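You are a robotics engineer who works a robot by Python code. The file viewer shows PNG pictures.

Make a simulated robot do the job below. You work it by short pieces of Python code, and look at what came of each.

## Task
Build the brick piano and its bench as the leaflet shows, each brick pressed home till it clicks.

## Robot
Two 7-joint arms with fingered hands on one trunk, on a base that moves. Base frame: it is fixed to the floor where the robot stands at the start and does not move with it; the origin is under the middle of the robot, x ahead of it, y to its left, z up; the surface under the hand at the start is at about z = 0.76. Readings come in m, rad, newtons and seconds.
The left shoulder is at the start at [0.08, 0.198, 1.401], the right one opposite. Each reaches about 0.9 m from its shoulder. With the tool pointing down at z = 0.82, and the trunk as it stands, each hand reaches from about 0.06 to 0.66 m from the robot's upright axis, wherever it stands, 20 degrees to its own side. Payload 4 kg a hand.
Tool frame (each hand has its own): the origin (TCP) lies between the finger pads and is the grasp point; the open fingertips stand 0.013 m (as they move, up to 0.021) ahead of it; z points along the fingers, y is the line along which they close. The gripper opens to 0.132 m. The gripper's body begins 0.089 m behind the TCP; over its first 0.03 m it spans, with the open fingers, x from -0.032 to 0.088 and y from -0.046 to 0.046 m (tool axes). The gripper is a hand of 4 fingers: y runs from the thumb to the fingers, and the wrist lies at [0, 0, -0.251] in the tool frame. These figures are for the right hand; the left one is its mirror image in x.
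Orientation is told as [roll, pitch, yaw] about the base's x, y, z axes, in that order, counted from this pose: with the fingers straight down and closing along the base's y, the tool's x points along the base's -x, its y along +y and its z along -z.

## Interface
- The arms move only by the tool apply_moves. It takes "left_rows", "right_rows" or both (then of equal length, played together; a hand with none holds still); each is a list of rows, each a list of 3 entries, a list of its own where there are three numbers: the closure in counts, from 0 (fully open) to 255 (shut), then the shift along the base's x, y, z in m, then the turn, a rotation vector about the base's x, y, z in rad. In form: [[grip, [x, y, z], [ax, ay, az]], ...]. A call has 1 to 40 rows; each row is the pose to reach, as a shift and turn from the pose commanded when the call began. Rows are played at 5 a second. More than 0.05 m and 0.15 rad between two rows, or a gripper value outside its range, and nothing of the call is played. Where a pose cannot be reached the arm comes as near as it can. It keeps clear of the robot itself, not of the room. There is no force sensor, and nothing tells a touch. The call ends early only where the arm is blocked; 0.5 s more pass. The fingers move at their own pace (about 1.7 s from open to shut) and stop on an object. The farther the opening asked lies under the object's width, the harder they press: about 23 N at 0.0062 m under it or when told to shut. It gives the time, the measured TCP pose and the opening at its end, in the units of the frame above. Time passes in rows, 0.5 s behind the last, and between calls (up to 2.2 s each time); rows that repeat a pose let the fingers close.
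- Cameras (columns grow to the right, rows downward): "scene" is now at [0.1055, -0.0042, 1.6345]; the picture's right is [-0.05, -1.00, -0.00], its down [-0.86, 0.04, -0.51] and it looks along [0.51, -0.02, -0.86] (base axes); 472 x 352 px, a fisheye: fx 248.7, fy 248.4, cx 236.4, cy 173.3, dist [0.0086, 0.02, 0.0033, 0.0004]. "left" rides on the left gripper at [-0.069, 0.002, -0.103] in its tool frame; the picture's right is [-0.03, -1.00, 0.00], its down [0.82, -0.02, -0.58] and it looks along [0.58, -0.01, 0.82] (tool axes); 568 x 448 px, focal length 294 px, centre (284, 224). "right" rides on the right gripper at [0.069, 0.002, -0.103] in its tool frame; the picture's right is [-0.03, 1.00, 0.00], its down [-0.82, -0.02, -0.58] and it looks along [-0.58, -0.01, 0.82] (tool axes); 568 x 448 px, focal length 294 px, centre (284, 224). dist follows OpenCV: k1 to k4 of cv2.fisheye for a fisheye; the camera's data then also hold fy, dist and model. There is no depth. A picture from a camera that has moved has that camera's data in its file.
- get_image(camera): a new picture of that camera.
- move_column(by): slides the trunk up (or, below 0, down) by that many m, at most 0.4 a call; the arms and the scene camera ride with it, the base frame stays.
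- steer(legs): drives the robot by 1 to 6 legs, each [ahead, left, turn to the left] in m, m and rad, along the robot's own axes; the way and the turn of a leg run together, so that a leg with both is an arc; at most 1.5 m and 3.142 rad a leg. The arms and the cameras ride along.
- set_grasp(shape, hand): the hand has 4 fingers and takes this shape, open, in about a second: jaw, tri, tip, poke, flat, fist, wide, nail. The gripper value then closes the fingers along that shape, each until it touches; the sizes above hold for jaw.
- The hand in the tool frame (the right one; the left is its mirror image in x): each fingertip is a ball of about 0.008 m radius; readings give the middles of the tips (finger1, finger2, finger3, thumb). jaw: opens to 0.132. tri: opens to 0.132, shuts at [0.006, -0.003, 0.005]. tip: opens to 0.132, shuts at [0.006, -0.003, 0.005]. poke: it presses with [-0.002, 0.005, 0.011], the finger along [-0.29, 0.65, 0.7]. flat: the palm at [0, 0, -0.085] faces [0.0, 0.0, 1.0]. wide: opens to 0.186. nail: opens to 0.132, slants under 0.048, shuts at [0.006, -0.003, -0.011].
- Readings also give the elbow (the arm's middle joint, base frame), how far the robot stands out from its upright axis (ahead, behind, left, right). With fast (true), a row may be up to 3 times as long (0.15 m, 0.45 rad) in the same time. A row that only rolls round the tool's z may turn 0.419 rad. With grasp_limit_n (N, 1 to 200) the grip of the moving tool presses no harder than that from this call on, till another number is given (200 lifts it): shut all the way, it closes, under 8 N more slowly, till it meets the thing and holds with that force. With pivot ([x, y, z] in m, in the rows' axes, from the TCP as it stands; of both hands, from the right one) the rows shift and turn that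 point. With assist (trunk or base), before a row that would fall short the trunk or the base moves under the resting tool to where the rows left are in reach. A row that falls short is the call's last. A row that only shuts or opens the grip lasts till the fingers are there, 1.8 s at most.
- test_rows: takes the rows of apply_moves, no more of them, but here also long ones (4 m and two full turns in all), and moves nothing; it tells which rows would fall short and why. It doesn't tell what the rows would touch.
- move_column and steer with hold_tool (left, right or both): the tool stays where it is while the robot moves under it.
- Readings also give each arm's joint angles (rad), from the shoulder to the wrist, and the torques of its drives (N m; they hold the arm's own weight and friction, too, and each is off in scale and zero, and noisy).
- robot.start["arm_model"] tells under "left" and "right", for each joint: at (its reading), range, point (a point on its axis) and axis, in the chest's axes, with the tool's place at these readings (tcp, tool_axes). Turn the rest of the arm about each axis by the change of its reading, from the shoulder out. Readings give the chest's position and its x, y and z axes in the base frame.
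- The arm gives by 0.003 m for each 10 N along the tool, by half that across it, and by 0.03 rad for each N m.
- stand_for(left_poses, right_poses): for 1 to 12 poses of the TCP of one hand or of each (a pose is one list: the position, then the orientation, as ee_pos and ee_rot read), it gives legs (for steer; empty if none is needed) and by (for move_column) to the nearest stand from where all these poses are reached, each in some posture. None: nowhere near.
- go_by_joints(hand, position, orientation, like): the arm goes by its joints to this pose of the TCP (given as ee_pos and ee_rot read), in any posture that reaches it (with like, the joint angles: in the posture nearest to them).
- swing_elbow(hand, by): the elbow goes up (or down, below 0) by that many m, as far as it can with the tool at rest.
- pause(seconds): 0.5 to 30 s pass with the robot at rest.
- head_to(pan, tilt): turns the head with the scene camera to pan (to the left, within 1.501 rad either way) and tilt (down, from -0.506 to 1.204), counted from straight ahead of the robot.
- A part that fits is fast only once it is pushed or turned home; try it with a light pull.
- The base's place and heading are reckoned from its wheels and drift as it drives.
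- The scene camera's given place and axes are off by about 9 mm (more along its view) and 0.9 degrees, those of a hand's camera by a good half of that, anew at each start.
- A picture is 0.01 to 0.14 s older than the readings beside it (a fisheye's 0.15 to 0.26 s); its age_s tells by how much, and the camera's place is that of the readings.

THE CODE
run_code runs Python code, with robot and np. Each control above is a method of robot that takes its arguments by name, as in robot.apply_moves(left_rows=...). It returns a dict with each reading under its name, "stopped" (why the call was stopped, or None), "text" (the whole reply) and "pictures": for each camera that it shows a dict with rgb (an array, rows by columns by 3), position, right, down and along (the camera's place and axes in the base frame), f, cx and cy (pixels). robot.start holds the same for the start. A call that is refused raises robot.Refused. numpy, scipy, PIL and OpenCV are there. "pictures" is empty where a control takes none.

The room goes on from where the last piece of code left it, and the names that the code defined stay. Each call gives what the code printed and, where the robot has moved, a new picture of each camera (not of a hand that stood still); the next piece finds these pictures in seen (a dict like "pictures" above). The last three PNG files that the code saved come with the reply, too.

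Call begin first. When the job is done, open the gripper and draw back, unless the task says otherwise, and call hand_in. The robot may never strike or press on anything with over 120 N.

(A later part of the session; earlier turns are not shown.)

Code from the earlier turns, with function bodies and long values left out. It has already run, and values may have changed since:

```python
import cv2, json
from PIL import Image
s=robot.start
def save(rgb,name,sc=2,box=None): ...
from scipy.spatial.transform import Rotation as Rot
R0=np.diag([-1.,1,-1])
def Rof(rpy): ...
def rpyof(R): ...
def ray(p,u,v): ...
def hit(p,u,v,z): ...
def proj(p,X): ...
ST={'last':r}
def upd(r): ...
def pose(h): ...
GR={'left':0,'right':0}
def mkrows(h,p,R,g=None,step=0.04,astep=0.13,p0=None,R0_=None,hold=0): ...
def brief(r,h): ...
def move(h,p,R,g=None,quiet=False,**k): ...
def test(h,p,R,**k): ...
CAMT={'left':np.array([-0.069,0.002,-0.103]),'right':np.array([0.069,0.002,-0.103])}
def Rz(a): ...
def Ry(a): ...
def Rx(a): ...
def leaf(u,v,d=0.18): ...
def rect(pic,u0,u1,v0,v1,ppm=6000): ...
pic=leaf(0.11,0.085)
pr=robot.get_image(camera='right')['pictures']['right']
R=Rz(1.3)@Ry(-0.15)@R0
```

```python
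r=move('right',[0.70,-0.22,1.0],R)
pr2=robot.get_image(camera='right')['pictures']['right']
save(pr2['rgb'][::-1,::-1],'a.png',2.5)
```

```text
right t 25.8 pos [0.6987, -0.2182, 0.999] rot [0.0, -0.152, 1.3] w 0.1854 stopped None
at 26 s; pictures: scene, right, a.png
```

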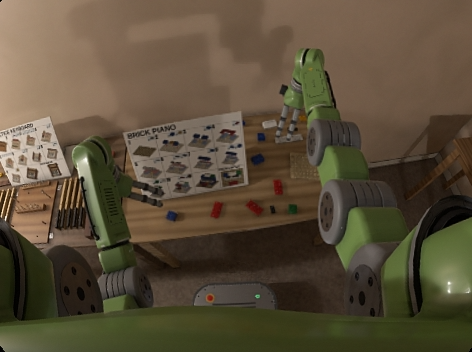

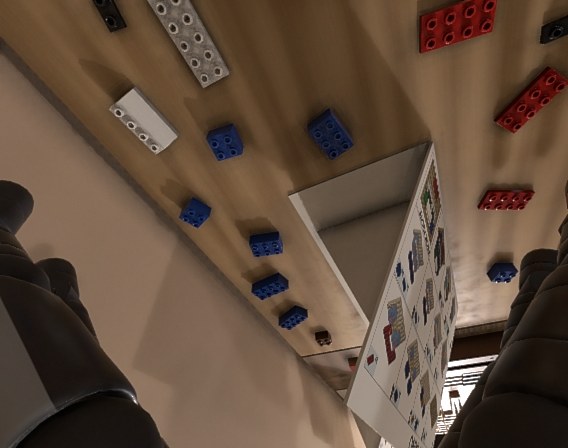

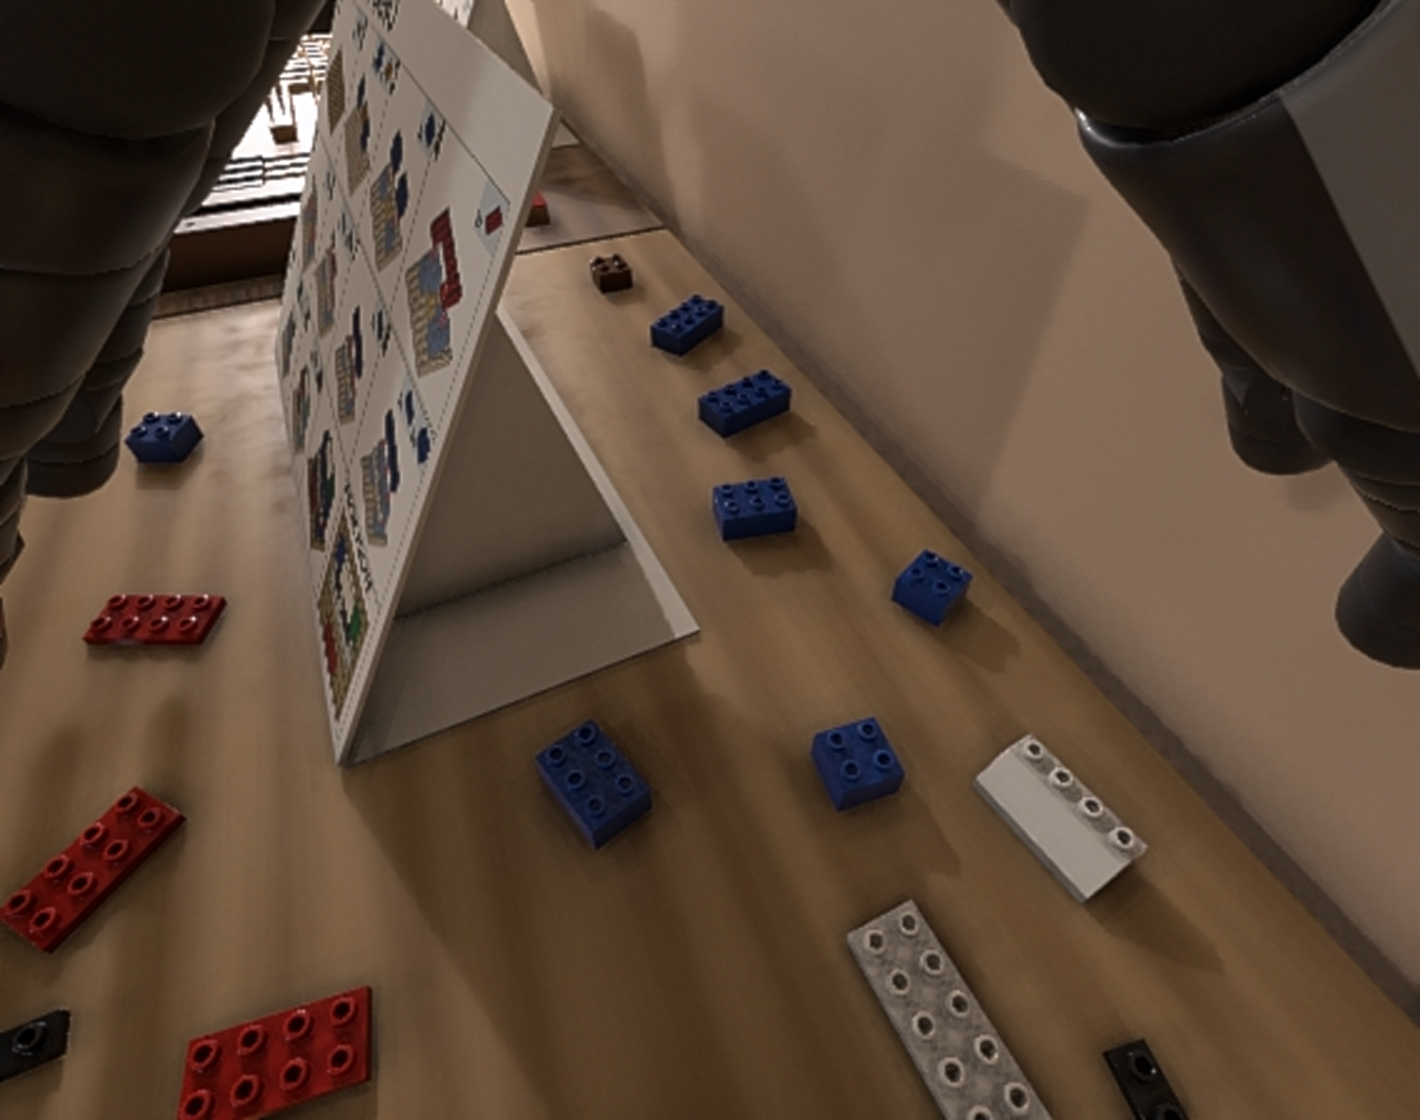

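```python
def hz_(pic,x,y,z): return hit(pic,568-x/2.5,448-y/2.5,z)
T=0.76
PARTS={}
for n,(x,y,h) in dict(brown=(610,264,.02),b24c=(688,315,.02),b24b=(745,393,.02),b23b=(754,496,.02),b22d=(933,572,.02),b22c=(860,750,.02),b23a=(590,768,.02),b22a=(162,424,.02),red1=(155,615,.007),red2=(92,866,.007),slope=(1060,810,.015)).items():
    PARTS[n]=hz_(pr2,x,y,T+h); print(n,PARTS[n].round(3))
for n,(x,y,h) in dict(stand_fr=(342,765,0),stand_br=(698,635,0),tbl_bl=(665,228,0),wall=(1415,1010,0)).items(): print(n,hz_(pr2,x,y,T+h).round(3))
for n,(x,y,h) in dict(b22d=(261,355,.02),b22c=(331,466,.02),b23a=(175,640,.02),slope=(455,395,.015),k13=(611,449,.007),white=(543,516,.007),orange=(728,382,.007),b22b=(803,466,.02),red4=(925,478,.007),b24a=(932,652,.02),red3=(185,968,.007),pl_bl=(490,632,.006),pl_br=(793,700,.006),pl_fr=(736,985,.006),pl_fl=(370,882,.006)).items():
    P=hz_(pr,x,y,T+h); PARTS.setdefault(n,P); print(n,P.round(3))
p0=s['pictures']['right']
for n,(u,v,h) in dict(green=(391,136,.02),k12=(457,137,.007)).items():
    PARTS[n]=hit(p0,u,v,T+h); print(n,PARTS[n].round(3))
for n,(u,v) in dict(fr=(8,139),fl=(567,56),leg=(215,78)).items(): print(n,hit(p0,u,v,T if n!='leg' else 0).round(3))
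print(ST['last']['text'])
```

```text
brown [0.784 0.393 0.78 ]
b24c [0.828 0.274 0.78 ]
b24b [0.836 0.145 0.78 ]
b23b [0.803 0.033 0.78 ]
b22d [ 0.88  -0.061  0.78 ]
b22c [ 0.791 -0.152  0.78 ]
b23a [ 0.668 -0.124  0.78 ]
b22a [0.424 0.233 0.78 ]
red1 [0.448 0.051 0.767]
red2 [ 0.451 -0.099  0.767]
slope [ 0.865 -0.204  0.775]
stand_fr [ 0.551 -0.075  0.76 ]
stand_br [ 0.742 -0.049  0.76 ]
tbl_bl [0.867 0.508 0.76 ]
wall [ 0.957 -0.31   0.76 ]
b22d [ 0.889 -0.059  0.78 ]
b22c [ 0.798 -0.149  0.78 ]
b23a [ 0.675 -0.121  0.78 ]
slope [ 0.872 -0.199  0.775]
k13 [ 0.845 -0.308  0.767]
white [ 0.787 -0.279  0.767]
orange [ 0.917 -0.374  0.767]
b22b [ 0.834 -0.428  0.78 ]
red4 [ 0.846 -0.504  0.767]
b24a [ 0.717 -0.499  0.78 ]
red3 [ 0.54  -0.196  0.767]
pl_bl [ 0.707 -0.271  0.766]
pl_br [ 0.689 -0.433  0.766]
pl_fr [ 0.562 -0.418  0.766]
pl_fl [ 0.58  -0.257  0.766]
green [ 0.439 -0.238  0.78 ]
k12 [ 0.447 -0.165  0.767]
fr [ 0.439 -0.632  0.76 ]
fl [ 0.377 -0.085  0.76 ]
leg [ 0.5  -0.57  0.  ]
t: 25.8
left_ee_pos: [0.4003, 0.2977, 0.9787]
left_ee_rot: [-0.002, 0.007, -3.136]
left_grip_width: 0.1841
left_shape: wide
left_fingertips: [[-0.0183, 0.1017, -0.0119], [0.0176, 0.1019, -0.0127], [0.0183, -0.1024, -0.0126], [-0.0181, -0.1005, -0.014]]
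left_joint angles: [0.305, -0.553, 1.164, 1.377, 2.066, 2.615, 0.194]
left_joint torques: [-0.31, 5.92, 9.41, 5.44, -0.06, 0.0, 0.07]
left_elbow: [0.1132, 0.2098, 1.1411]
right_ee_pos: [0.6987, -0.2182, 0.999]
right_ee_rot: [0.0, -0.152, 1.3]
right_grip_width: 0.1854
right_shape: wide
right_fingertips: [[0.0177, 0.1021, -0.0138], [-0.0181, 0.1016, -0.0132], [-0.018, -0.1021, -0.0134], [0.0186, -0.1006, -0.0143]]
right_joint angles: [0.094, 0.918, 0.19, 0.552, 2.632, 1.997, -0.471]
right_joint torques: [-0.26, 22.55, 12.12, 7.47, 0.09, -0.01, -0.11]
right_elbow: [0.3775, -0.2262, 1.2571]
right joints allow a turn about the tool's z of: [3.491, -2.618]
trunk travel left (down, up): [-0.808, 0.032]
robot x, y, heading: [0.0002, -0.0005, -0.001]
stands out: [0.814, 0.275, 0.411, 0.329]
chest position: [0.0037, -0.0004, 1.4014]
chest axes: [[1.0, 0.0, -0.0028], [0.0, 1.0, -0.0002], [0.0028, 0.0002, 1.0]]
head pan, tilt: [-0.045, 1.038]
at 26 s; pictures: none, as the robot has not moved
```

```python
r=move('right',[0.53,-0.35,0.95],R0)
def grip(h,g,n=1,**kw):
    GR[h]=g
    return upd(robot.apply_moves(**{h+'_rows':[[g,[0,0,0],[0,0,0]]]*n},**kw))
ims=[]
for shp in ('jaw','tri','tip','nail'):
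    r=upd(robot.set_grasp(shape=shp,hand='right'))
    for g in (0,128,160,190,220,255):
        r=grip('right',g,2)
        print(shp,g,r['right_grip_width'],(np.array(r['right_fingertips'])*1000).round(0).astype(int).tolist())
        if g==190: ims.append(robot.get_image(camera='right')['pictures']['right']['rgb'])
    r=grip('right',0,2)
Image.fromarray(np.vstack([np.hstack(ims[:2]),np.hstack(ims[2:])])).save('a.png')
```

```text
right t 28.6 pos [0.5281, -0.35, 0.9491] rot [0.004, 0.004, -0.005] w 0.1855 stopped None
jaw 0 0.1321 [[18, 75, 6], [-19, 75, 5], [-18, -75, 5], [19, -74, 6]]
jaw 128 0.0648 [[18, 40, 5], [-18, 40, 5], [-18, -40, 4], [18, -40, 5]]
jaw 160 0.0487 [[18, 32, 5], [-18, 34, 5], [-19, -33, 5], [18, -33, 5]]
jaw 190 0.0324 [[17, 24, 5], [-18, 24, 5], [-18, -24, 5], [18, -26, 5]]
jaw 220 0.0168 [[18, 16, 5], [-18, 16, 5], [-18, -16, 5], [18, -17, 5]]
jaw 255 0.0 [[18, 5, 5], [-18, 5, 5], [-18, -5, 6], [18, -3, 4]]
tri 0 0.1305 [[18, 74, 5], [-18, 74, 4], [-18, -74, 4], [17, -73, 5]]
tri 128 0.0653 [[17, 41, 5], [-18, 40, 5], [-18, -40, 6], [18, -41, 5]]
tri 160 0.0487 [[19, 32, 5], [-18, 32, 5], [-18, -32, 6], [18, -33, 5]]
tri 190 0.0333 [[18, 25, 5], [-18, 24, 5], [-19, -24, 5], [18, -25, 4]]
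tri 220 0.0179 [[18, 17, 5], [-17, 15, 5], [-17, -16, 5], [18, -17, 6]]
tri 255 0.0 [[18, 6, 5], [-18, 5, 4], [-18, -6, 4], [18, -3, 4]]
tip 0 0.132 [[17, 74, 4], [-18, 73, 6], [-19, -73, 6], [19, -74, 5]]
tip 128 0.0655 [[19, 40, 5], [-18, 40, 5], [-18, -40, 5], [18, -40, 5]]
tip 160 0.0478 [[18, 32, 5], [-18, 32, 5], [-18, -32, 6], [19, -32, 5]]
tip 190 0.0326 [[18, 25, 5], [-18, 24, 5], [-19, -24, 5], [18, -25, 5]]
tip 220 0.0185 [[18, 17, 5], [-18, 17, 5], [-19, -17, 5], [18, -16, 5]]
tip 255 0.0004 [[18, 7, 3], [-18, 5, 5], [-18, -5, 3], [18, -4, 4]]
nail 0 0.1313 [[18, 74, 5], [-18, 75, 6], [-17, -74, 5], [17, -74, 6]]
nail 128 0.0661 [[18, 35, 1], [-18, 34, 1], [-17, -36, 1], [18, -37, 2]]
nail 160 0.0492 [[18, 32, -10], [-18, 32, -10], [-18, -32, -10], [18, -33, -10]]
nail 190 0.0309 [[17, 22, -12], [-18, 22, -11], [-18, -22, -12], [18, -24, -11]]
nail 220 0.0162 [[18, 17, -11], [-18, 16, -11], [-18, -16, -11], [18, -17, -11]]
nail 255 0.0 [[18, 4, -10], [-18, 7, -11], [-17, -6, -10], [17, -4, -12]]
at 70 s; pictures: scene, right, a.png
```

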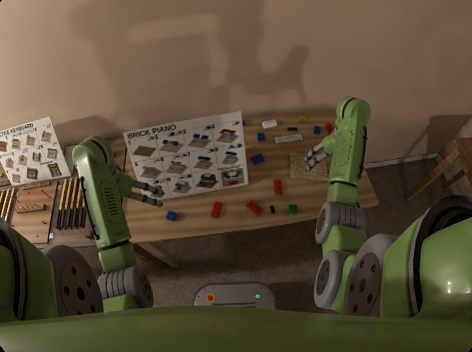

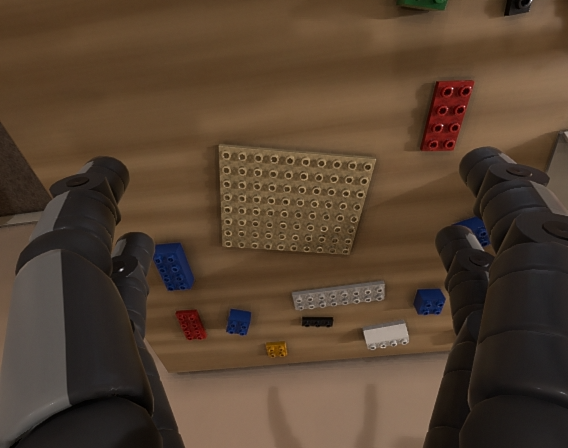

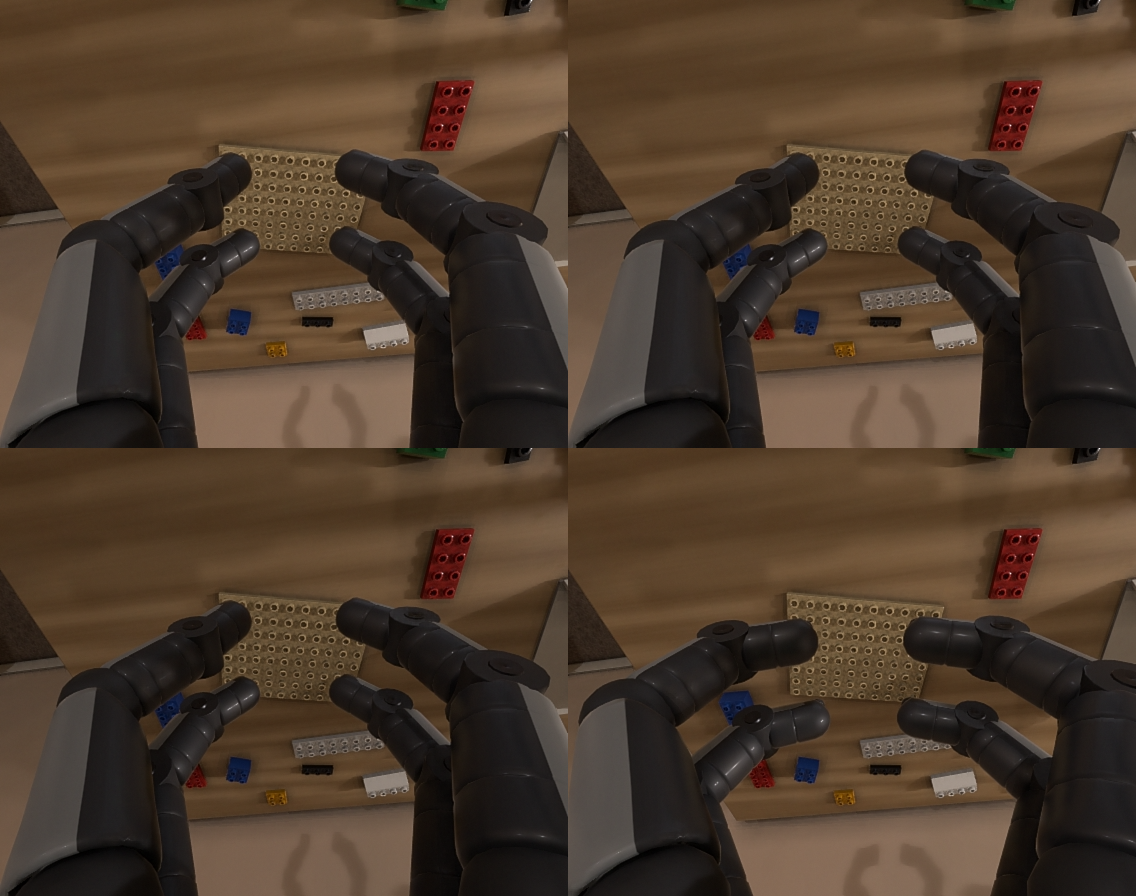

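```python
r=upd(robot.set_grasp(shape='jaw',hand='right'))
r=move('right',[0.62,-0.345,0.82],Rz(-0.11)@R0)
robot.pause(seconds=0.5)
pc=robot.get_image(camera='right')['pictures']['right']
save(pc['rgb'],'a.png',4,(110,60,460,340))
```

```text
right t 72.0 pos [0.6221, -0.3475, 0.8195] rot [-0.002, 0.0, -0.111] w 0.1318 stopped None
at 72 s; pictures: scene, right, a.png
```

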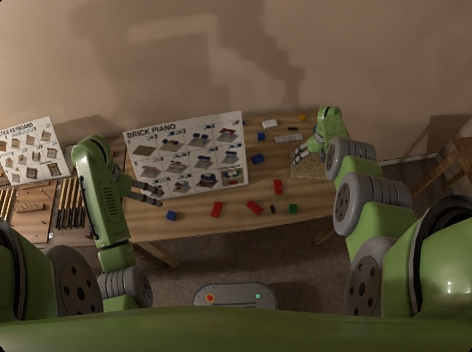

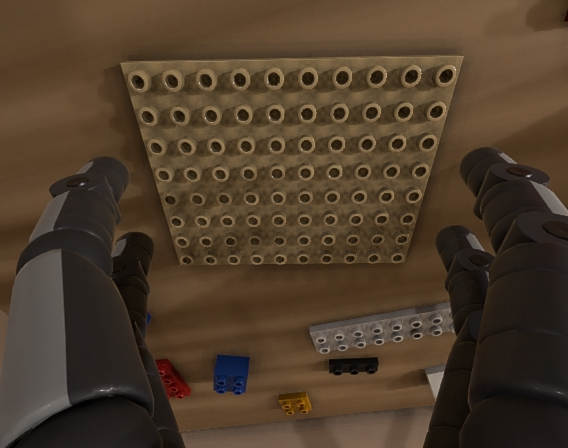

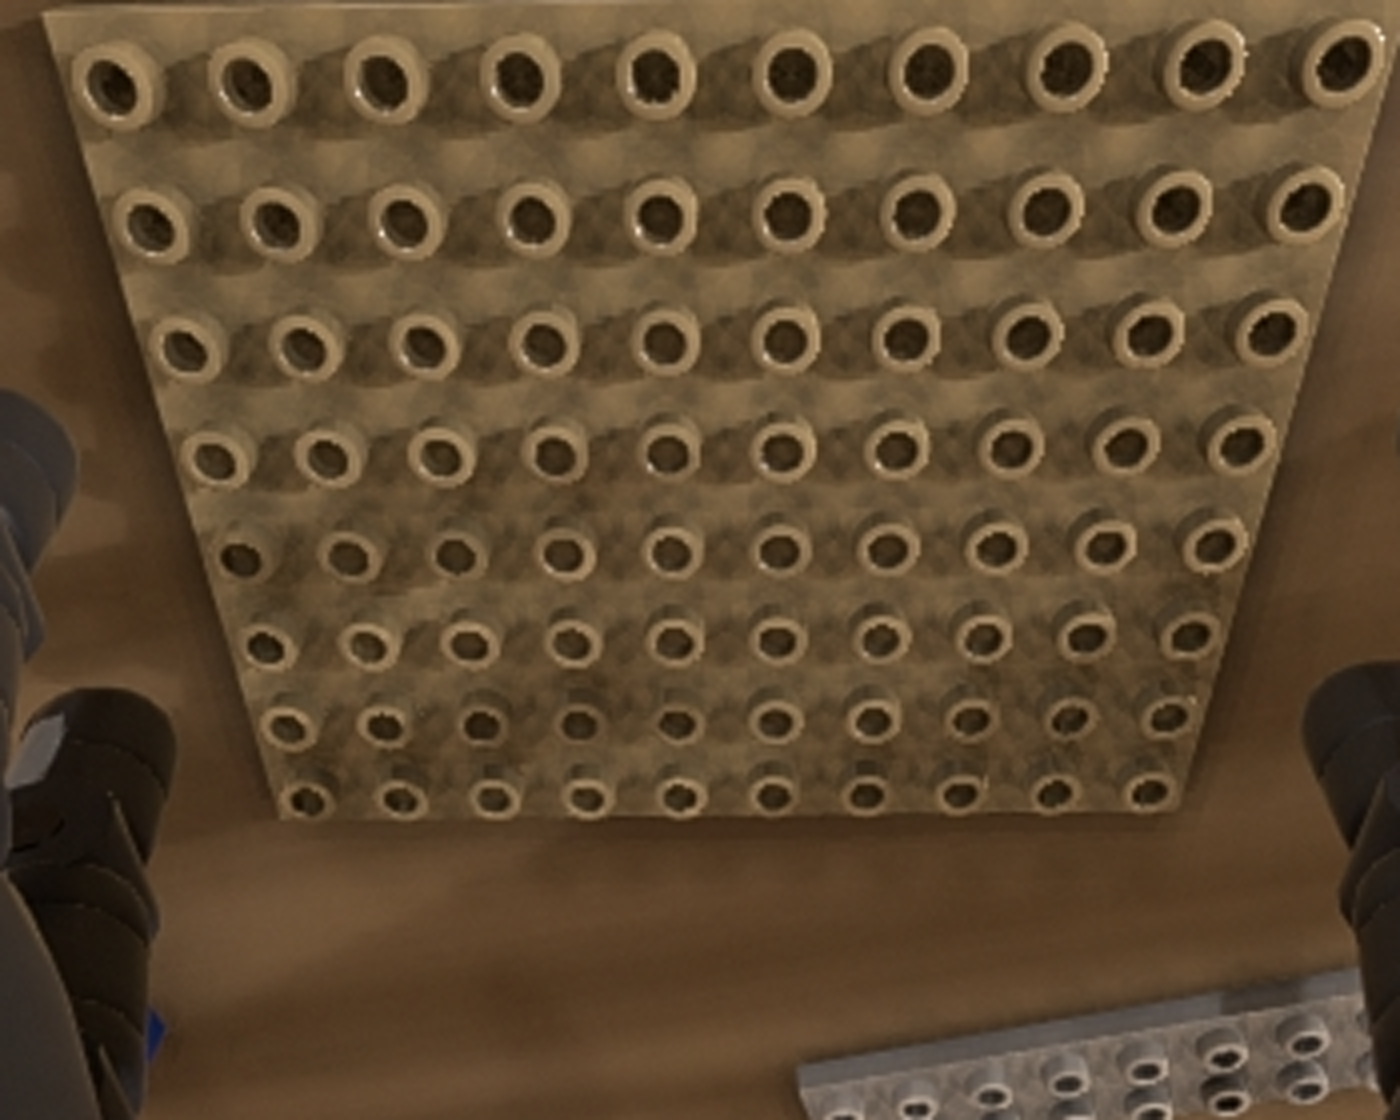

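```python
from scipy.optimize import least_squares
F=293.7; CX=284.; CY=224.
def mkT(R,p):
    M=np.eye(4); M[:3,:3]=R; M[:3,3]=p; return M
def v2T(v): return mkT(Rot.from_rotvec(v[:3]).as_matrix(),v[3:6])
def T2v(M): return np.r_[Rot.from_matrix(M[:3,:3]).as_rotvec(),M[:3,3]]
inv=np.linalg.inv
def ap(M,X): return np.asarray(X)@M[:3,:3].T+M[:3,3]
KK=dict(f=F,cx=CX,cy=CY,k1=0.)
def pj(Xc,K=None):
    K=K or KK
    x=Xc[...,:2]/Xc[...,2:]
    x=x*(1+K['k1']*(x**2).sum(-1,keepdims=True))
    return x*K['f']+np.array([K['cx'],K['cy']])
def camT(pic):
    R=np.stack([pic['right'],pic['down'],pic['along']],1); U,_,Vt=np.linalg.svd(R)
    return mkT(U@Vt,pic['position'])
PITCH=0.016
def gray(rgb,mode='lum'):
    a=rgb.astype(np.float32)
    g=a.mean(2) if mode=='lum' else a.max(2)
    return np.log(g+8)
RES=0.00025
def ringtmpl(ri=0.0031,ro=0.0047):
    n=24; yy,xx=np.mgrid[-n:n+1,-n:n+1]*RES; rr=np.hypot(xx,yy)
    sg=0.0005
    t=(rr-ri)*np.exp(-(rr-ri)**2/2/sg**2)/ri-0.6*(rr-ro)*np.exp(-(rr-ro)**2/2/sg**2)/ro
    t-=t.mean(); return (t/np.linalg.norm(t)).astype(np.float32)
TM=ringtmpl()
def patch(g,Tco,C,n):
    yy,xx=np.mgrid[-n:n+1,-n:n+1]*RES
    X=np.stack([xx+C[0],yy+C[1],np.full_like(xx,C[2])],-1)
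    q=pj(ap(Tco,X)).astype(np.float32)
    return cv2.remap(g,q[...,0],q[...,1],cv2.INTER_CUBIC,borderMode=cv2.BORDER_REPLICATE)
def findstuds(g,Tco,S,search=0.003):
    m=int(search/RES); out=[]
    for C in S:
        Xc=ap(Tco,C)
        q=pj(Xc)
        if Xc[2]<0.03 or not(10<q[0]<558 and 10<q[1]<438): out.append((np.nan,np.nan,0)); continue
        P=patch(g,Tco,C,24+m)
        c=cv2.matchTemplate(P,TM,cv2.TM_CCORR); cn=cv2.matchTemplate(P,TM,cv2.TM_CCOEFF_NORMED)
        j,i=np.unravel_index(np.argmax(c),c.shape)
        if min(i,j)==0 or max(i,j)==2*m: out.append((np.nan,np.nan,0)); continue
        dx=0.5*(c[j,i-1]-c[j,i+1])/(c[j,i-1]-2*c[j,i]+c[j,i+1]); dy=0.5*(c[j-1,i]-c[j+1,i])/(c[j-1,i]-2*c[j,i]+c[j+1,i])
        q=pj(ap(Tco,C+np.array([(i+dx-m)*RES,(j+dy-m)*RES,0])))
        out.append((q[0],q[1],cn[j,i]))
    return np.array(out)
def pnp(Tco,S,uv):
    f=lambda v:(pj(ap(Tco@v2T(v),S))-uv).ravel()
    o=least_squares(f,np.zeros(6),loss='soft_l1',f_scale=0.3,x_scale=[1,1,1,.1,.1,.1])
    return Tco@v2T(o.x),o.fun.reshape(-1,2)
# plate frame: origin front-left corner, X to the right, Y to the back, z=0 at the stud tops
SP=np.array([[(i+.5)*PITCH,(j+.5)*PITCH,0] for j in range(8) for i in range(10)])
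uv=np.array([[1345,65],[117,87],[1148,792],[307,800]])/4+np.array([110,60])-0.375
S4=SP[[0,9,70,79]]
W=[hit(pc,u,v,0.771) for u,v in uv]; print(np.round(W,4),np.linalg.norm(W[0]-W[1])/9,np.linalg.norm(W[0]-W[2])/7)
e=(W[1]-W[0]); yaw=np.arctan2(e[1],e[0]); Tbp=mkT(Rz(yaw),W[0]-Rz(yaw)@SP[0])
Tco,_=pnp(inv(camT(pc))@Tbp,S4,uv)
g=gray(pc['rgb'])
for it in range(2):
    d=findstuds(g,Tco,SP); ok=d[:,2]>0.25
    Tco,res=pnp(Tco,SP[ok],d[ok,:2]); print(ok.sum(),res.std(0),np.round(np.percentile(d[:,2],[0,10,50,90]),2))
print(camT(pc)@Tco)
P=np.mean([patch(g,Tco,C,32) for C in SP[:40]],0)
yy,xx=np.mgrid[-32:33,-32:33]*RES; rr=np.hypot(xx,yy)
print([(round(a*1000,2),round(float(P[abs(rr-a)<0.000125].mean()),2)) for a in np.arange(0.002,0.006,0.00025)])
```

```text
[[ 0.5855 -0.2673  0.771 ]
 [ 0.5685 -0.41    0.771 ]
 [ 0.6974 -0.2805  0.771 ]
 [ 0.6802 -0.4245  0.771 ]] 0.015961297680408895 0.01610547740736631
80 [0.09195874 0.10693824] [0.48 0.56 0.65 0.71]
80 [0.09310421 0.10450409] [0.48 0.55 0.65 0.71]
[[-0.11827323  0.99294158 -0.008858    0.57835741]
 [-0.99297904 -0.11825017  0.00308445 -0.25855514]
 [ 0.00201522  0.00916062  0.99995601  0.77092589]
 [ 0.          0.          0.          1.        ]]
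[(np.float64(2.0), 3.68), (np.float64(2.25), 3.71), (np.float64(2.5), 3.91), (np.float64(2.75), 4.26), (np.float64(3.0), 4.63), (np.float64(3.25), 4.85), (np.float64(3.5), 4.9), (np.float64(3.75), 4.87), (np.float64(4.0), 4.85), (np.float64(4.25), 4.81), (np.float64(4.5), 4.69), (np.float64(4.75), 4.54), (np.float64(5.0), 4.44), (np.float64(5.25), 4.41), (np.float64(5.5), 4.41), (np.float64(5.75), 4.41)]
at 72 s; pictures: none, as the robot has not moved
```

```python
TM=ringtmpl(0.0028,0.0046)
Tbp=camT(pc)@Tco
def snap(h,wait=0.5):
    if wait: upd(robot.pause(seconds=wait))
    r=robot.get_image(camera=h); pic=r['pictures'][h]
    if h+'_ee_pos' in r: upd(r)
    p,R=pose(h); pic['Tbt']=mkT(R,p); pic['q']=np.array(ST['last'][h+'_joint angles']); pic['h']=h
    return pic
r=robot.get_image(camera='right'); print(r.keys())
r=upd(robot.set_grasp(shape='wide',hand='right'))
PCEN=ap(Tbp,[0.08,0.064,0]); print(PCEN)
AL={'right':np.array([-0.58,-0.01,0.82]),'left':np.array([0.58,-0.01,0.82])}
def viewpose(h,target,R,d):
    a=R@AL[h]/np.linalg.norm(AL[h]); return target-a*d-R@CAMT[h]
CAL=[]
specs=[(0,0,0,.19),(0,0.3,0,.2),(0,0.15,0.25,.22),(0,0.15,-0.25,.22),(0.6,0,0,.19),(1.2,0.1,0,.2),(1.5,0.3,0,.24),(0.8,0.4,0,.2),(-0.5,0,0,.2),(-1.1,0.1,0,.19),(-1.6,0,0,.22),(-0.8,0.35,0,.24),(0,0,0,.28)]
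for yw,pt,rl,d in specs:
    R=Rz(yw-0.1)@Ry(pt)@Rx(rl)@R0; p=viewpose('right',PCEN,R,d)
    t=robot.test_rows(right_rows=mkrows('right',p,R))['text'].split('\n')[0]
    print((yw,pt,rl,d),p.round(3),t[:150])
```

```text
dict_keys(['stopped', 'text', 'taken', 'pictures'])
[ 0.63244381 -0.34556148  0.77167339]
(0, 0, 0, 0.19) [ 0.592 -0.342  0.824] every row is in reach
(0, 0.3, 0, 0.2) [ 0.606 -0.343  0.843] right hand would fall short: row 1, 2, 3 (row 1: the arm is stretched; short by 0.009 m and 0.105 rad; the last pose is in reach with the trunk moved 
(0, 0.15, 0.25, 0.22) [ 0.585 -0.36   0.854] right hand would fall short: row 3 (row 3: the arm is stretched; short by 0.016 m and 0.105 rad; the last pose is in reach with the trunk moved by -0.
(0, 0.15, -0.25, 0.22) [ 0.588 -0.322  0.854] every row is in reach
(0.6, 0, 0, 0.19) [ 0.597 -0.365  0.824] every row is in reach
(1.2, 0.1, 0, 0.2) [ 0.614 -0.381  0.836] right hand would fall short: row 2, 3, 4, 5 (row 2: the arm is stretched; short by 0.003 m and 0.07 rad; another posture of the arm reaches the last p
(1.5, 0.3, 0, 0.24) [ 0.625 -0.384  0.881] right hand would fall short: row 1, 2, 3, 4, 5 (row 1: the arm is stretched; short by 0.003 m and 0.07 rad; another posture of the arm reaches the las
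(0.8, 0.4, 0, 0.2) [ 0.618 -0.358  0.845] right hand would fall short: row 1, 2, 3, 4, 5, 6, 7 (row 1: the arm is stretched; short by 0.004 m and 0.122 rad; the last pose is in reach with the 
(-0.5, 0, 0, 0.2) [ 0.594 -0.319  0.832] every row is in reach
(-1.1, 0.1, 0, 0.19) [ 0.62  -0.313  0.828] right hand would fall short: row 3, 4, 5 (row 3: the arm is stretched; short by 0.004 m and 0.122 rad; another posture of the arm reaches the last pos
(-1.6, 0, 0, 0.22) [ 0.64  -0.288  0.848] every row is in reach
(-0.8, 0.35, 0, 0.24) [ 0.612 -0.319  0.883] right hand would fall short: row 1, 2, 3, 4, 5, 6, 7 (row 1: the arm is stretched; short by 0.009 m and 0.122 rad; the last pose is in reach with the 
(0, 0, 0, 0.28) [ 0.54  -0.336  0.897] every row is in reach
at 73 s; pictures: scene, right
```

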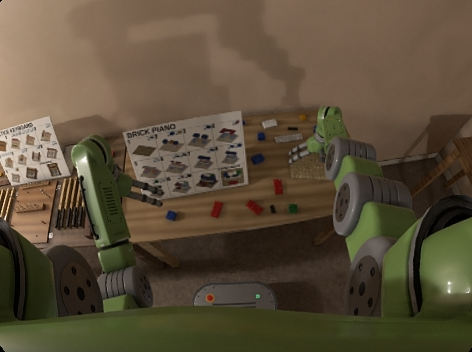

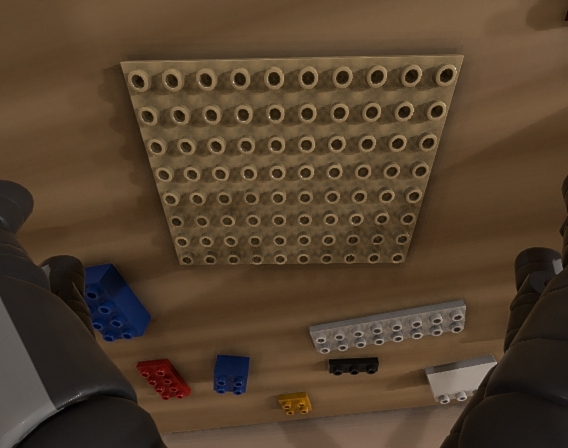

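```python
r=move('right',[0.50,-0.34,0.95],R0)
sc=robot.get_image(camera='scene')['pictures']['scene']
im=np.clip(sc['rgb'].astype(float)*2.2,0,255).astype(np.uint8)
save(im,'a.png',4,(90,170,410,330))
for n,(u,v,z) in dict(legL=(178,267,0),legR=(315,243,0),baseL=(192,292,0.25),baseR=(275,290,0.25),baseF=(234,281,0.25)).items(): print(n,hit(sc,u,v,z).round(3))
```

```text
right t 75.1 pos [0.4985, -0.3401, 0.9495] rot [0.002, 0.002, -0.004] w 0.1856 stopped None
legL [0.365 0.368 0.   ]
legR [ 0.481 -0.561  0.   ]
baseL [0.185 0.232 0.25 ]
baseR [ 0.178 -0.214  0.25 ]
baseF [0.242 0.003 0.25 ]
at 75 s; pictures: scene, right, a.png
```

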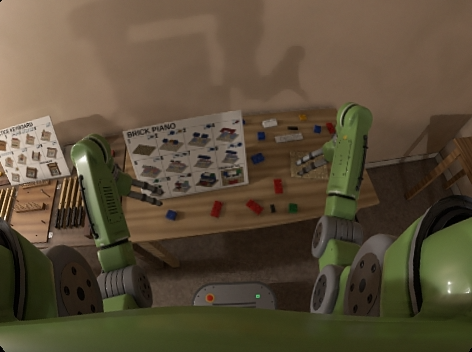

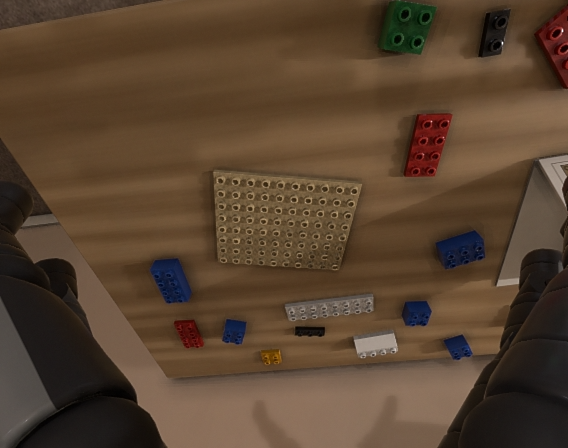

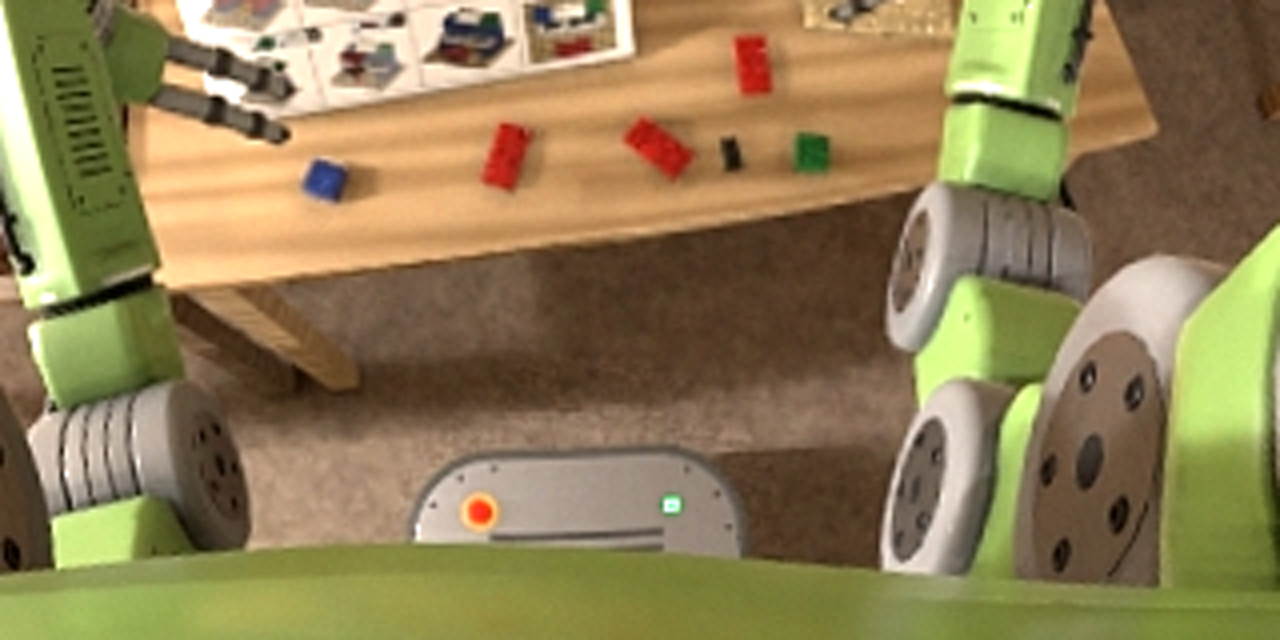

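```python
def fk(h,q,r=None):
    r=r or ST['last']; m=s['arm_model'][h]
    M=np.eye(4); pts=[]; axs=[]
    for i in range(7):
        a=np.array(m['axis'][i]); a=a/np.linalg.norm(a); p=np.array(m['point'][i])
        pts.append(ap(M,p)); axs.append(M[:3,:3]@a)
        Rr=Rot.from_rotvec(a*(q[i]-m['at'][i])).as_matrix()
        M=M@mkT(Rr,p-Rr@p)
    Tt=M@mkT(np.array(m['tool_axes']).T,m['tcp'])
    C=mkT(np.array(r['chest axes']).T,r['chest position'])
    return C@Tt,ap(C,np.array(pts)),np.array(axs)@C[:3,:3].T
for h in ('left','right'):
    Tt,pts,axs=fk(h,ST['last'][h+'_joint angles']); print(h,Tt[:3,3],ST['last'][h+'_ee_pos'],pts[3],ST['last'][h+'_elbow'])
for P in ([0.40,0.28,1.12],[0.45,0.28,1.12],[0.5,0.28,1.12]):
    test('left',P,Rz(np.pi)@R0)
```

```text
left [0.400102   0.29808093 0.97873281] [0.4001, 0.2987, 0.9796] [0.11928173 0.20941762 1.13758117] [0.1151, 0.2104, 1.1385]
right [ 0.4986959  -0.3398749   0.94972795] [0.4985, -0.3401, 0.9495] [ 0.21752933 -0.24405652  1.12148805] [0.2118, -0.2438, 1.123]
left hand would fall short: row 3, 4 (row 3: the arm would meet the robot's body; short by 0.03 m and 0.0 rad; no clear posture reaches the last pose from here; it does with the base -0.141 m ahead and 0.141 to the left; it does with the tool turned by [0.367, -0.367, 0.0] rad about the base axes; with assist the robot looks for a place from which the rows are in reach)
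left hand would fall short: row 3, 4 (row 3: joint 3, 6 at its end (1 is at the shoulder); short by 0.011 m and 0.0 rad; no clear posture reaches the last pose from here; it does with the base -0.071 m ahead and 0.071 to the left; it does with the tool turned by [0.192, -0.192, 0.0] rad about the base axes; with assist the robot looks for a place from which the rows are in reach)
left hand would fall short: row 5 (row 5: joint 3, 6 at its end (1 is at the shoulder); short by 0.012 m and 0.0 rad; no clear posture reaches the last pose from here; it does with the base -0.071 m ahead and 0.071 to the left; it does with the tool turned by [0.262, 0.0, 0.0] rad about the base axes; with assist the robot looks for a place from which the rows are in reach)
at 75 s; pictures: scene
```

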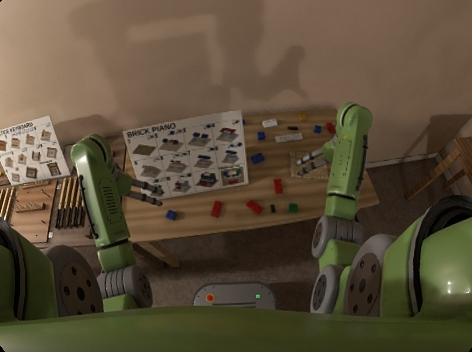

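```python
r=upd(robot.move_column(by=0.03)); brief(r,'left')
test('left',[0.42,0.28,1.085],Rz(np.pi)@R0)
r=move('left',[0.42,0.28,1.085],Rz(np.pi)@R0)
r=move('right',[0.45,-0.34,0.98],R0)
print(r['left_elbow'],r['trunk travel left (down, up)'])
if r['left_ee_pos'][2]>1.06:
    r=upd(robot.steer(legs=[[0.2,0.02,0]])); print(r['text'])
```

```text
left t 76.1 pos [0.3991, 0.2975, 1.0085] rot [-0.002, 0.005, -3.136] w 0.1841 stopped None
every row is in reach
left t 77.2 pos [0.4206, 0.2783, 1.0853] rot [-0.002, 0.005, 3.139] w 0.1841 stopped None
right t 78.8 pos [0.4493, -0.3384, 0.9807] rot [0.001, -0.006, 0.005] w 0.1856 stopped None
[0.1399, 0.2124, 1.2302] [-0.842, -0.003]
t: 81.2
left_ee_pos: [0.6174, 0.2984, 1.0881]
left_ee_rot: [-0.002, -0.003, 3.137]
left_grip_width: 0.1841
left_shape: wide
left_fingertips: [[-0.0183, 0.1017, -0.0119], [0.0176, 0.1019, -0.0127], [0.0183, -0.1024, -0.0126], [-0.0181, -0.1005, -0.014]]
left_joint angles: [0.237, -0.635, 1.613, 1.068, 1.904, 2.796, 0.094]
left_joint torques: [0.1, 6.6, 10.6, 5.35, -0.05, -0.02, 0.06]
left_elbow: [0.3286, 0.2337, 1.2309]
right_ee_pos: [0.6456, -0.3189, 0.9803]
right_ee_rot: [-0.008, -0.001, 0.003]
right_grip_width: 0.1856
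right_shape: wide
right_fingertips: [[0.018, 0.1019, -0.0122], [-0.0179, 0.1033, -0.0133], [-0.0183, -0.1012, -0.0121], [0.0178, -0.1006, -0.0133]]
right_joint angles: [0.36, -0.117, 0.661, 1.447, 2.053, 2.623, 0.119]
right_joint torques: [0.08, 10.89, 9.73, 7.45, -0.16, -0.01, -0.08]
right_elbow: [0.3655, -0.2149, 1.1384]
trunk travel left (down, up): [-0.842, -0.002]
robot x, y, heading: [0.1968, 0.0187, -0.0]
stands out: [0.501, 0.275, 0.392, 0.45]
chest position: [0.201, 0.0193, 1.4328]
chest axes: [[1.0, -0.0023, -0.0035], [0.0023, 1.0, 0.0], [0.0035, 0.0, 1.0]]
head pan, tilt: [-0.045, 1.038]
at 81 s; pictures: scene, right, left
```

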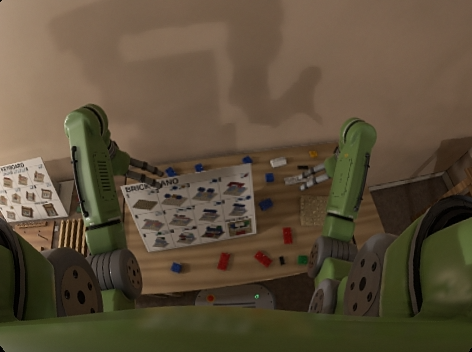

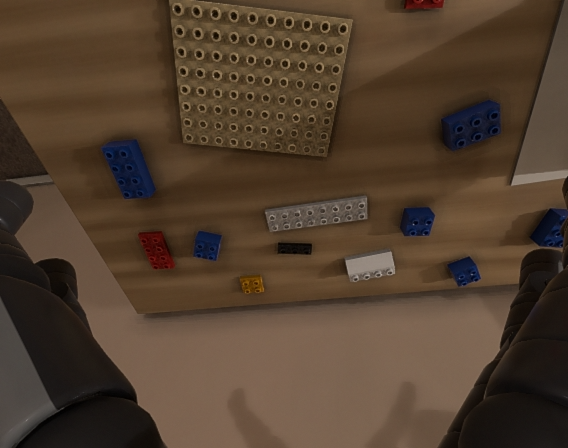

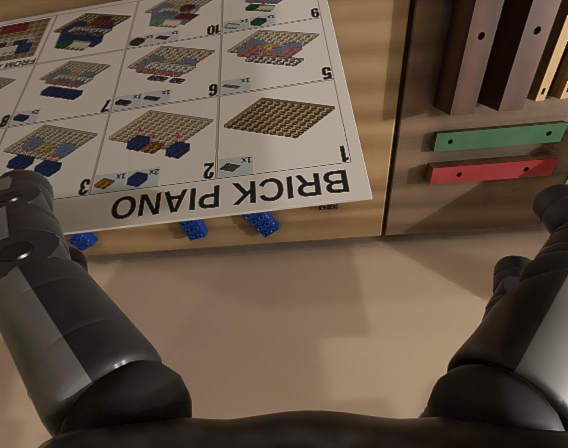

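```python
CAL=[]
for yw,pt,rl,d in specs:
    R=Rz(yw-0.1)@Ry(pt)@Rx(rl)@R0; p=viewpose('right',PCEN,R,d)
    t=robot.test_rows(right_rows=mkrows('right',p,R))['text'].split('\n')[0]
    if 'every row' not in t: print('skip',(yw,pt,rl,d),t[:100]); continue
    r=move('right',p,R,quiet=True)
    CAL.append(snap('right'))
    print((yw,pt,rl,d),np.round((CAL[-1]['Tbt'][:3,3]-p)*1000,1))
Image.fromarray(np.vstack([np.hstack([cv2.resize(CAL[min(j*4+i,len(CAL)-1)]['rgb'],None,fx=.6,fy=.6) for i in range(4)]) for j in range(4)])).save('a.png')
```

```text
(0, 0, 0, 0.19) [-0.2  0.3  2.6]
(0, 0.3, 0, 0.2) [-0.5 -0.8  1.5]
(0, 0.15, 0.25, 0.22) [-1.   0.5 -1.8]
(0, 0.15, -0.25, 0.22) [ 0.5 -0.  -0.8]
(0.6, 0, 0, 0.19) [-0.7 -1.2  0. ]
(1.2, 0.1, 0, 0.2) [0.7 0.  0. ]
(1.5, 0.3, 0, 0.24) [-1.7  1.2  0.2]
(0.8, 0.4, 0, 0.2) [ 0.9 -0.7  0. ]
(-0.5, 0, 0, 0.2) [ 0.2 -0.3  1.1]
(-1.1, 0.1, 0, 0.19) [-0.   0.1 -0.4]
(-1.6, 0, 0, 0.22) [0.9 2.5 1. ]
(-0.8, 0.35, 0, 0.24) [-2.  -1.3 -1.2]
(0, 0, 0, 0.28) [ 1.9 -2.  -0.4]
at 108 s; pictures: scene, right, a.png
```

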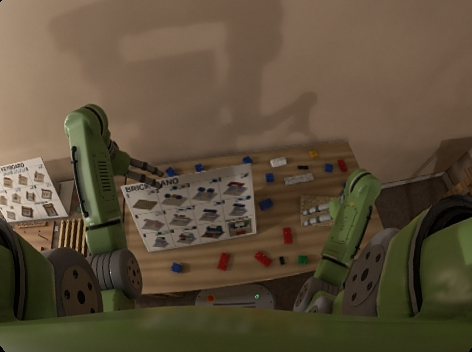

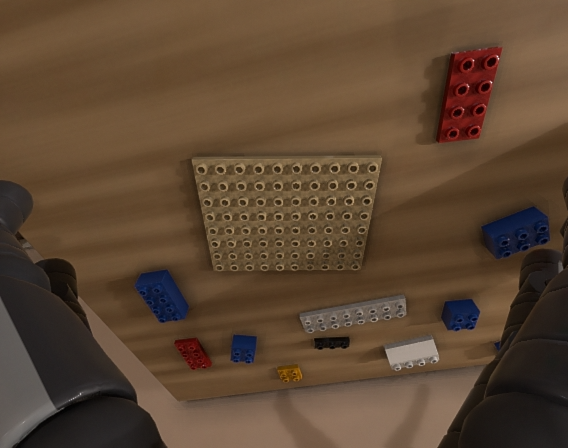

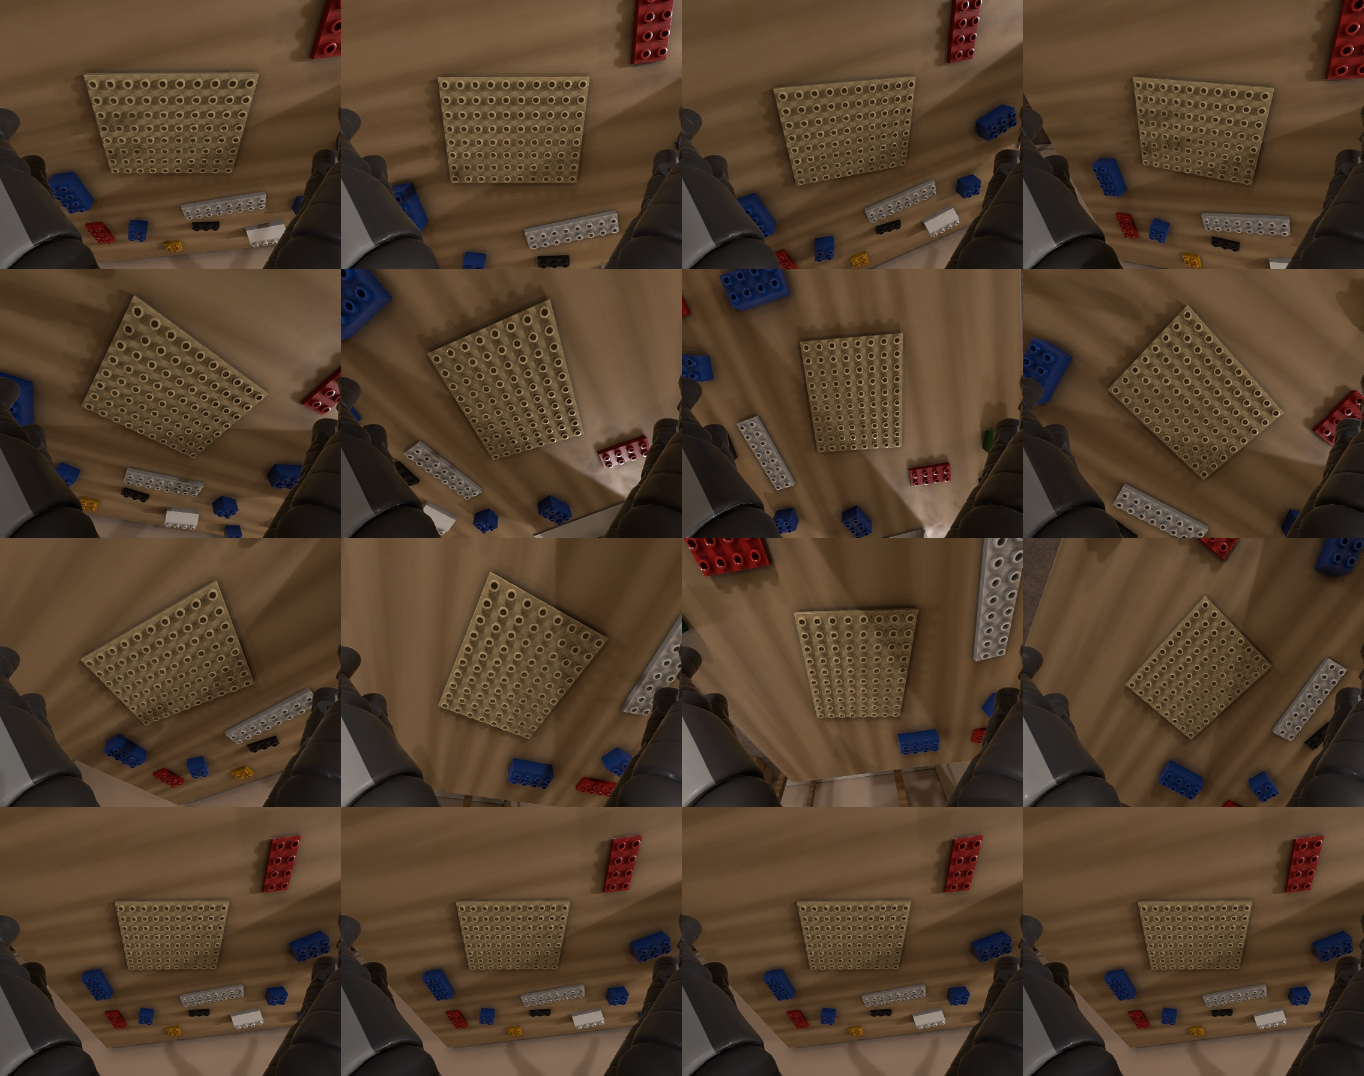

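```python
def coarse(g,Tco,S,search=0.0075):
    m=int(search/RES); acc=0
    for C in S:
        q=pj(ap(Tco,C))
        if not(10<q[0]<558 and 10<q[1]<438): continue
        acc=acc+np.maximum(cv2.matchTemplate(patch(g,Tco,C,24+m),TM,cv2.TM_CCOEFF_NORMED),0)**2
    j,i=np.unravel_index(np.argmax(acc),acc.shape)
    return Tco@mkT(np.eye(3),[(i-m)*RES,(j-m)*RES,0])
def fitgrid(rgb,Tco,S,search=0.0075,thr=0.3):
    g=gray(rgb)
    if search: Tco=coarse(g,Tco,S,search)
    for sr in (0.003,0.002,0.001):
        d=findstuds(g,Tco,S,sr); ok=d[:,2]>thr
        Tco,res=pnp(Tco,S[ok],d[ok,:2])
    return Tco,ok,d,res
# nominal mount
Ttc_nom={}
Ts=[inv(c['Tbt'])@camT(c) for c in CAL]
print(np.round([T2v(inv(Ts[0])@t)*1000 for t in Ts],1))
Ttc_nom['right']=Ts[0]@v2T(np.mean([T2v(inv(Ts[0])@t) for t in Ts],0))
for c in CAL:
    Tco,ok,d,res=fitgrid(c['rgb'],inv(camT(c))@Tbp,SP)
    c['Tco']=Tco;c['ok']=ok;c['d']=d
    print(ok.sum(),res.std().round(3),np.round(T2v(inv(Tbp)@camT(c)@Tco)*1000,1))
```

```text
[[ 0.  -0.   0.  -0.  -0.   0. ]
 [ 0.2 -0.1 -1.5  1.5 -0.4  1.5]
 [ 1.7 -2.6 -0.8  1.3  3.6 -0.4]
 [ 3.2 -0.4 -1.6  1.2  0.4  0.4]
 [-0.1 -3.  -1.2  1.   1.4 -2.2]
 [ 0.1 -1.5  1.9  2.   0.8 -0.7]
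 [ 1.9 -0.1 -2.5  0.8  0.5  1.3]
 [ 3.1 -1.8  0.9  1.1  2.3  1.2]
 [ 1.3  0.7 -2.1  1.   0.6  0.5]
 [-0.1 -1.7  0.7  1.2  1.9  0.5]
 [ 2.3 -1.7  1.3  2.2  3.4  2.3]
 [-0.1 -0.6  0.8  0.8  3.1  0.9]
 [ 1.6 -3.5  1.1  1.3  1.1 -1.1]]
80 0.065 [ 2.2  2.8 -2.2  1.2 -0.  -0.5]
80 0.07 [ 3.2  2.6 -2.8 -0.4 -0.4 -0.1]
80 0.062 [ 1.4  1.7 -5.2  1.4  1.4  1.9]
80 0.068 [ 1.   2.7  0.1  0.  -0.6 -1.1]
80 0.066 [ 1.9  8.1 -1.1  3.2 -3.1  2.7]
80 0.06 [-6.9 12.1 -2.6  4.3 -3.7  1.5]
80 0.053 [-9.7 11.6 -0.6  4.5 -4.3  0.3]
80 0.073 [-2.  10.  -3.2  1.  -1.6  0.6]
80 0.061 [ 1.3 -3.8 -0.5  1.6  1.3 -0.3]
80 0.07 [-2.  -6.8 -2.8  3.7  3.7  0.3]
80 0.056 [-6.  -8.3 -2.   5.7  5.1  0.7]
80 0.068 [ 2.6 -5.8 -3.4  3.3  4.1 -0.3]
80 0.062 [ 1.4  1.5 -4.3  1.1  0.3  1.3]
at 108 s; pictures: none, as the robot has not moved
```

```python
def f1(v):
    K=dict(f=v[0],cx=v[1],cy=v[2],k1=v[3]); out=[]
    for i,c in enumerate(CAL):
        out.append((pj(ap(c['Tco']@v2T(v[4+6*i:10+6*i]),SP[c['ok']]),K)-c['d'][c['ok'],:2]).ravel())
    return np.concatenate(out)
o=least_squares(f1,np.r_[293.7,284,224,0,np.zeros(6*len(CAL))],x_scale='jac')
cov=np.linalg.inv(o.jac.T@o.jac)*o.fun.var()
print(o.x[:4],np.sqrt(np.diag(cov))[:4],o.fun.std())
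```

```text
[ 2.93456530e+02  2.83432988e+02  2.23643534e+02 -6.14725807e-05] [0.27379776 0.04656009 0.15825553 0.00051154] 0.062047598236575845
at 108 s; pictures: none, as the robot has not moved
```

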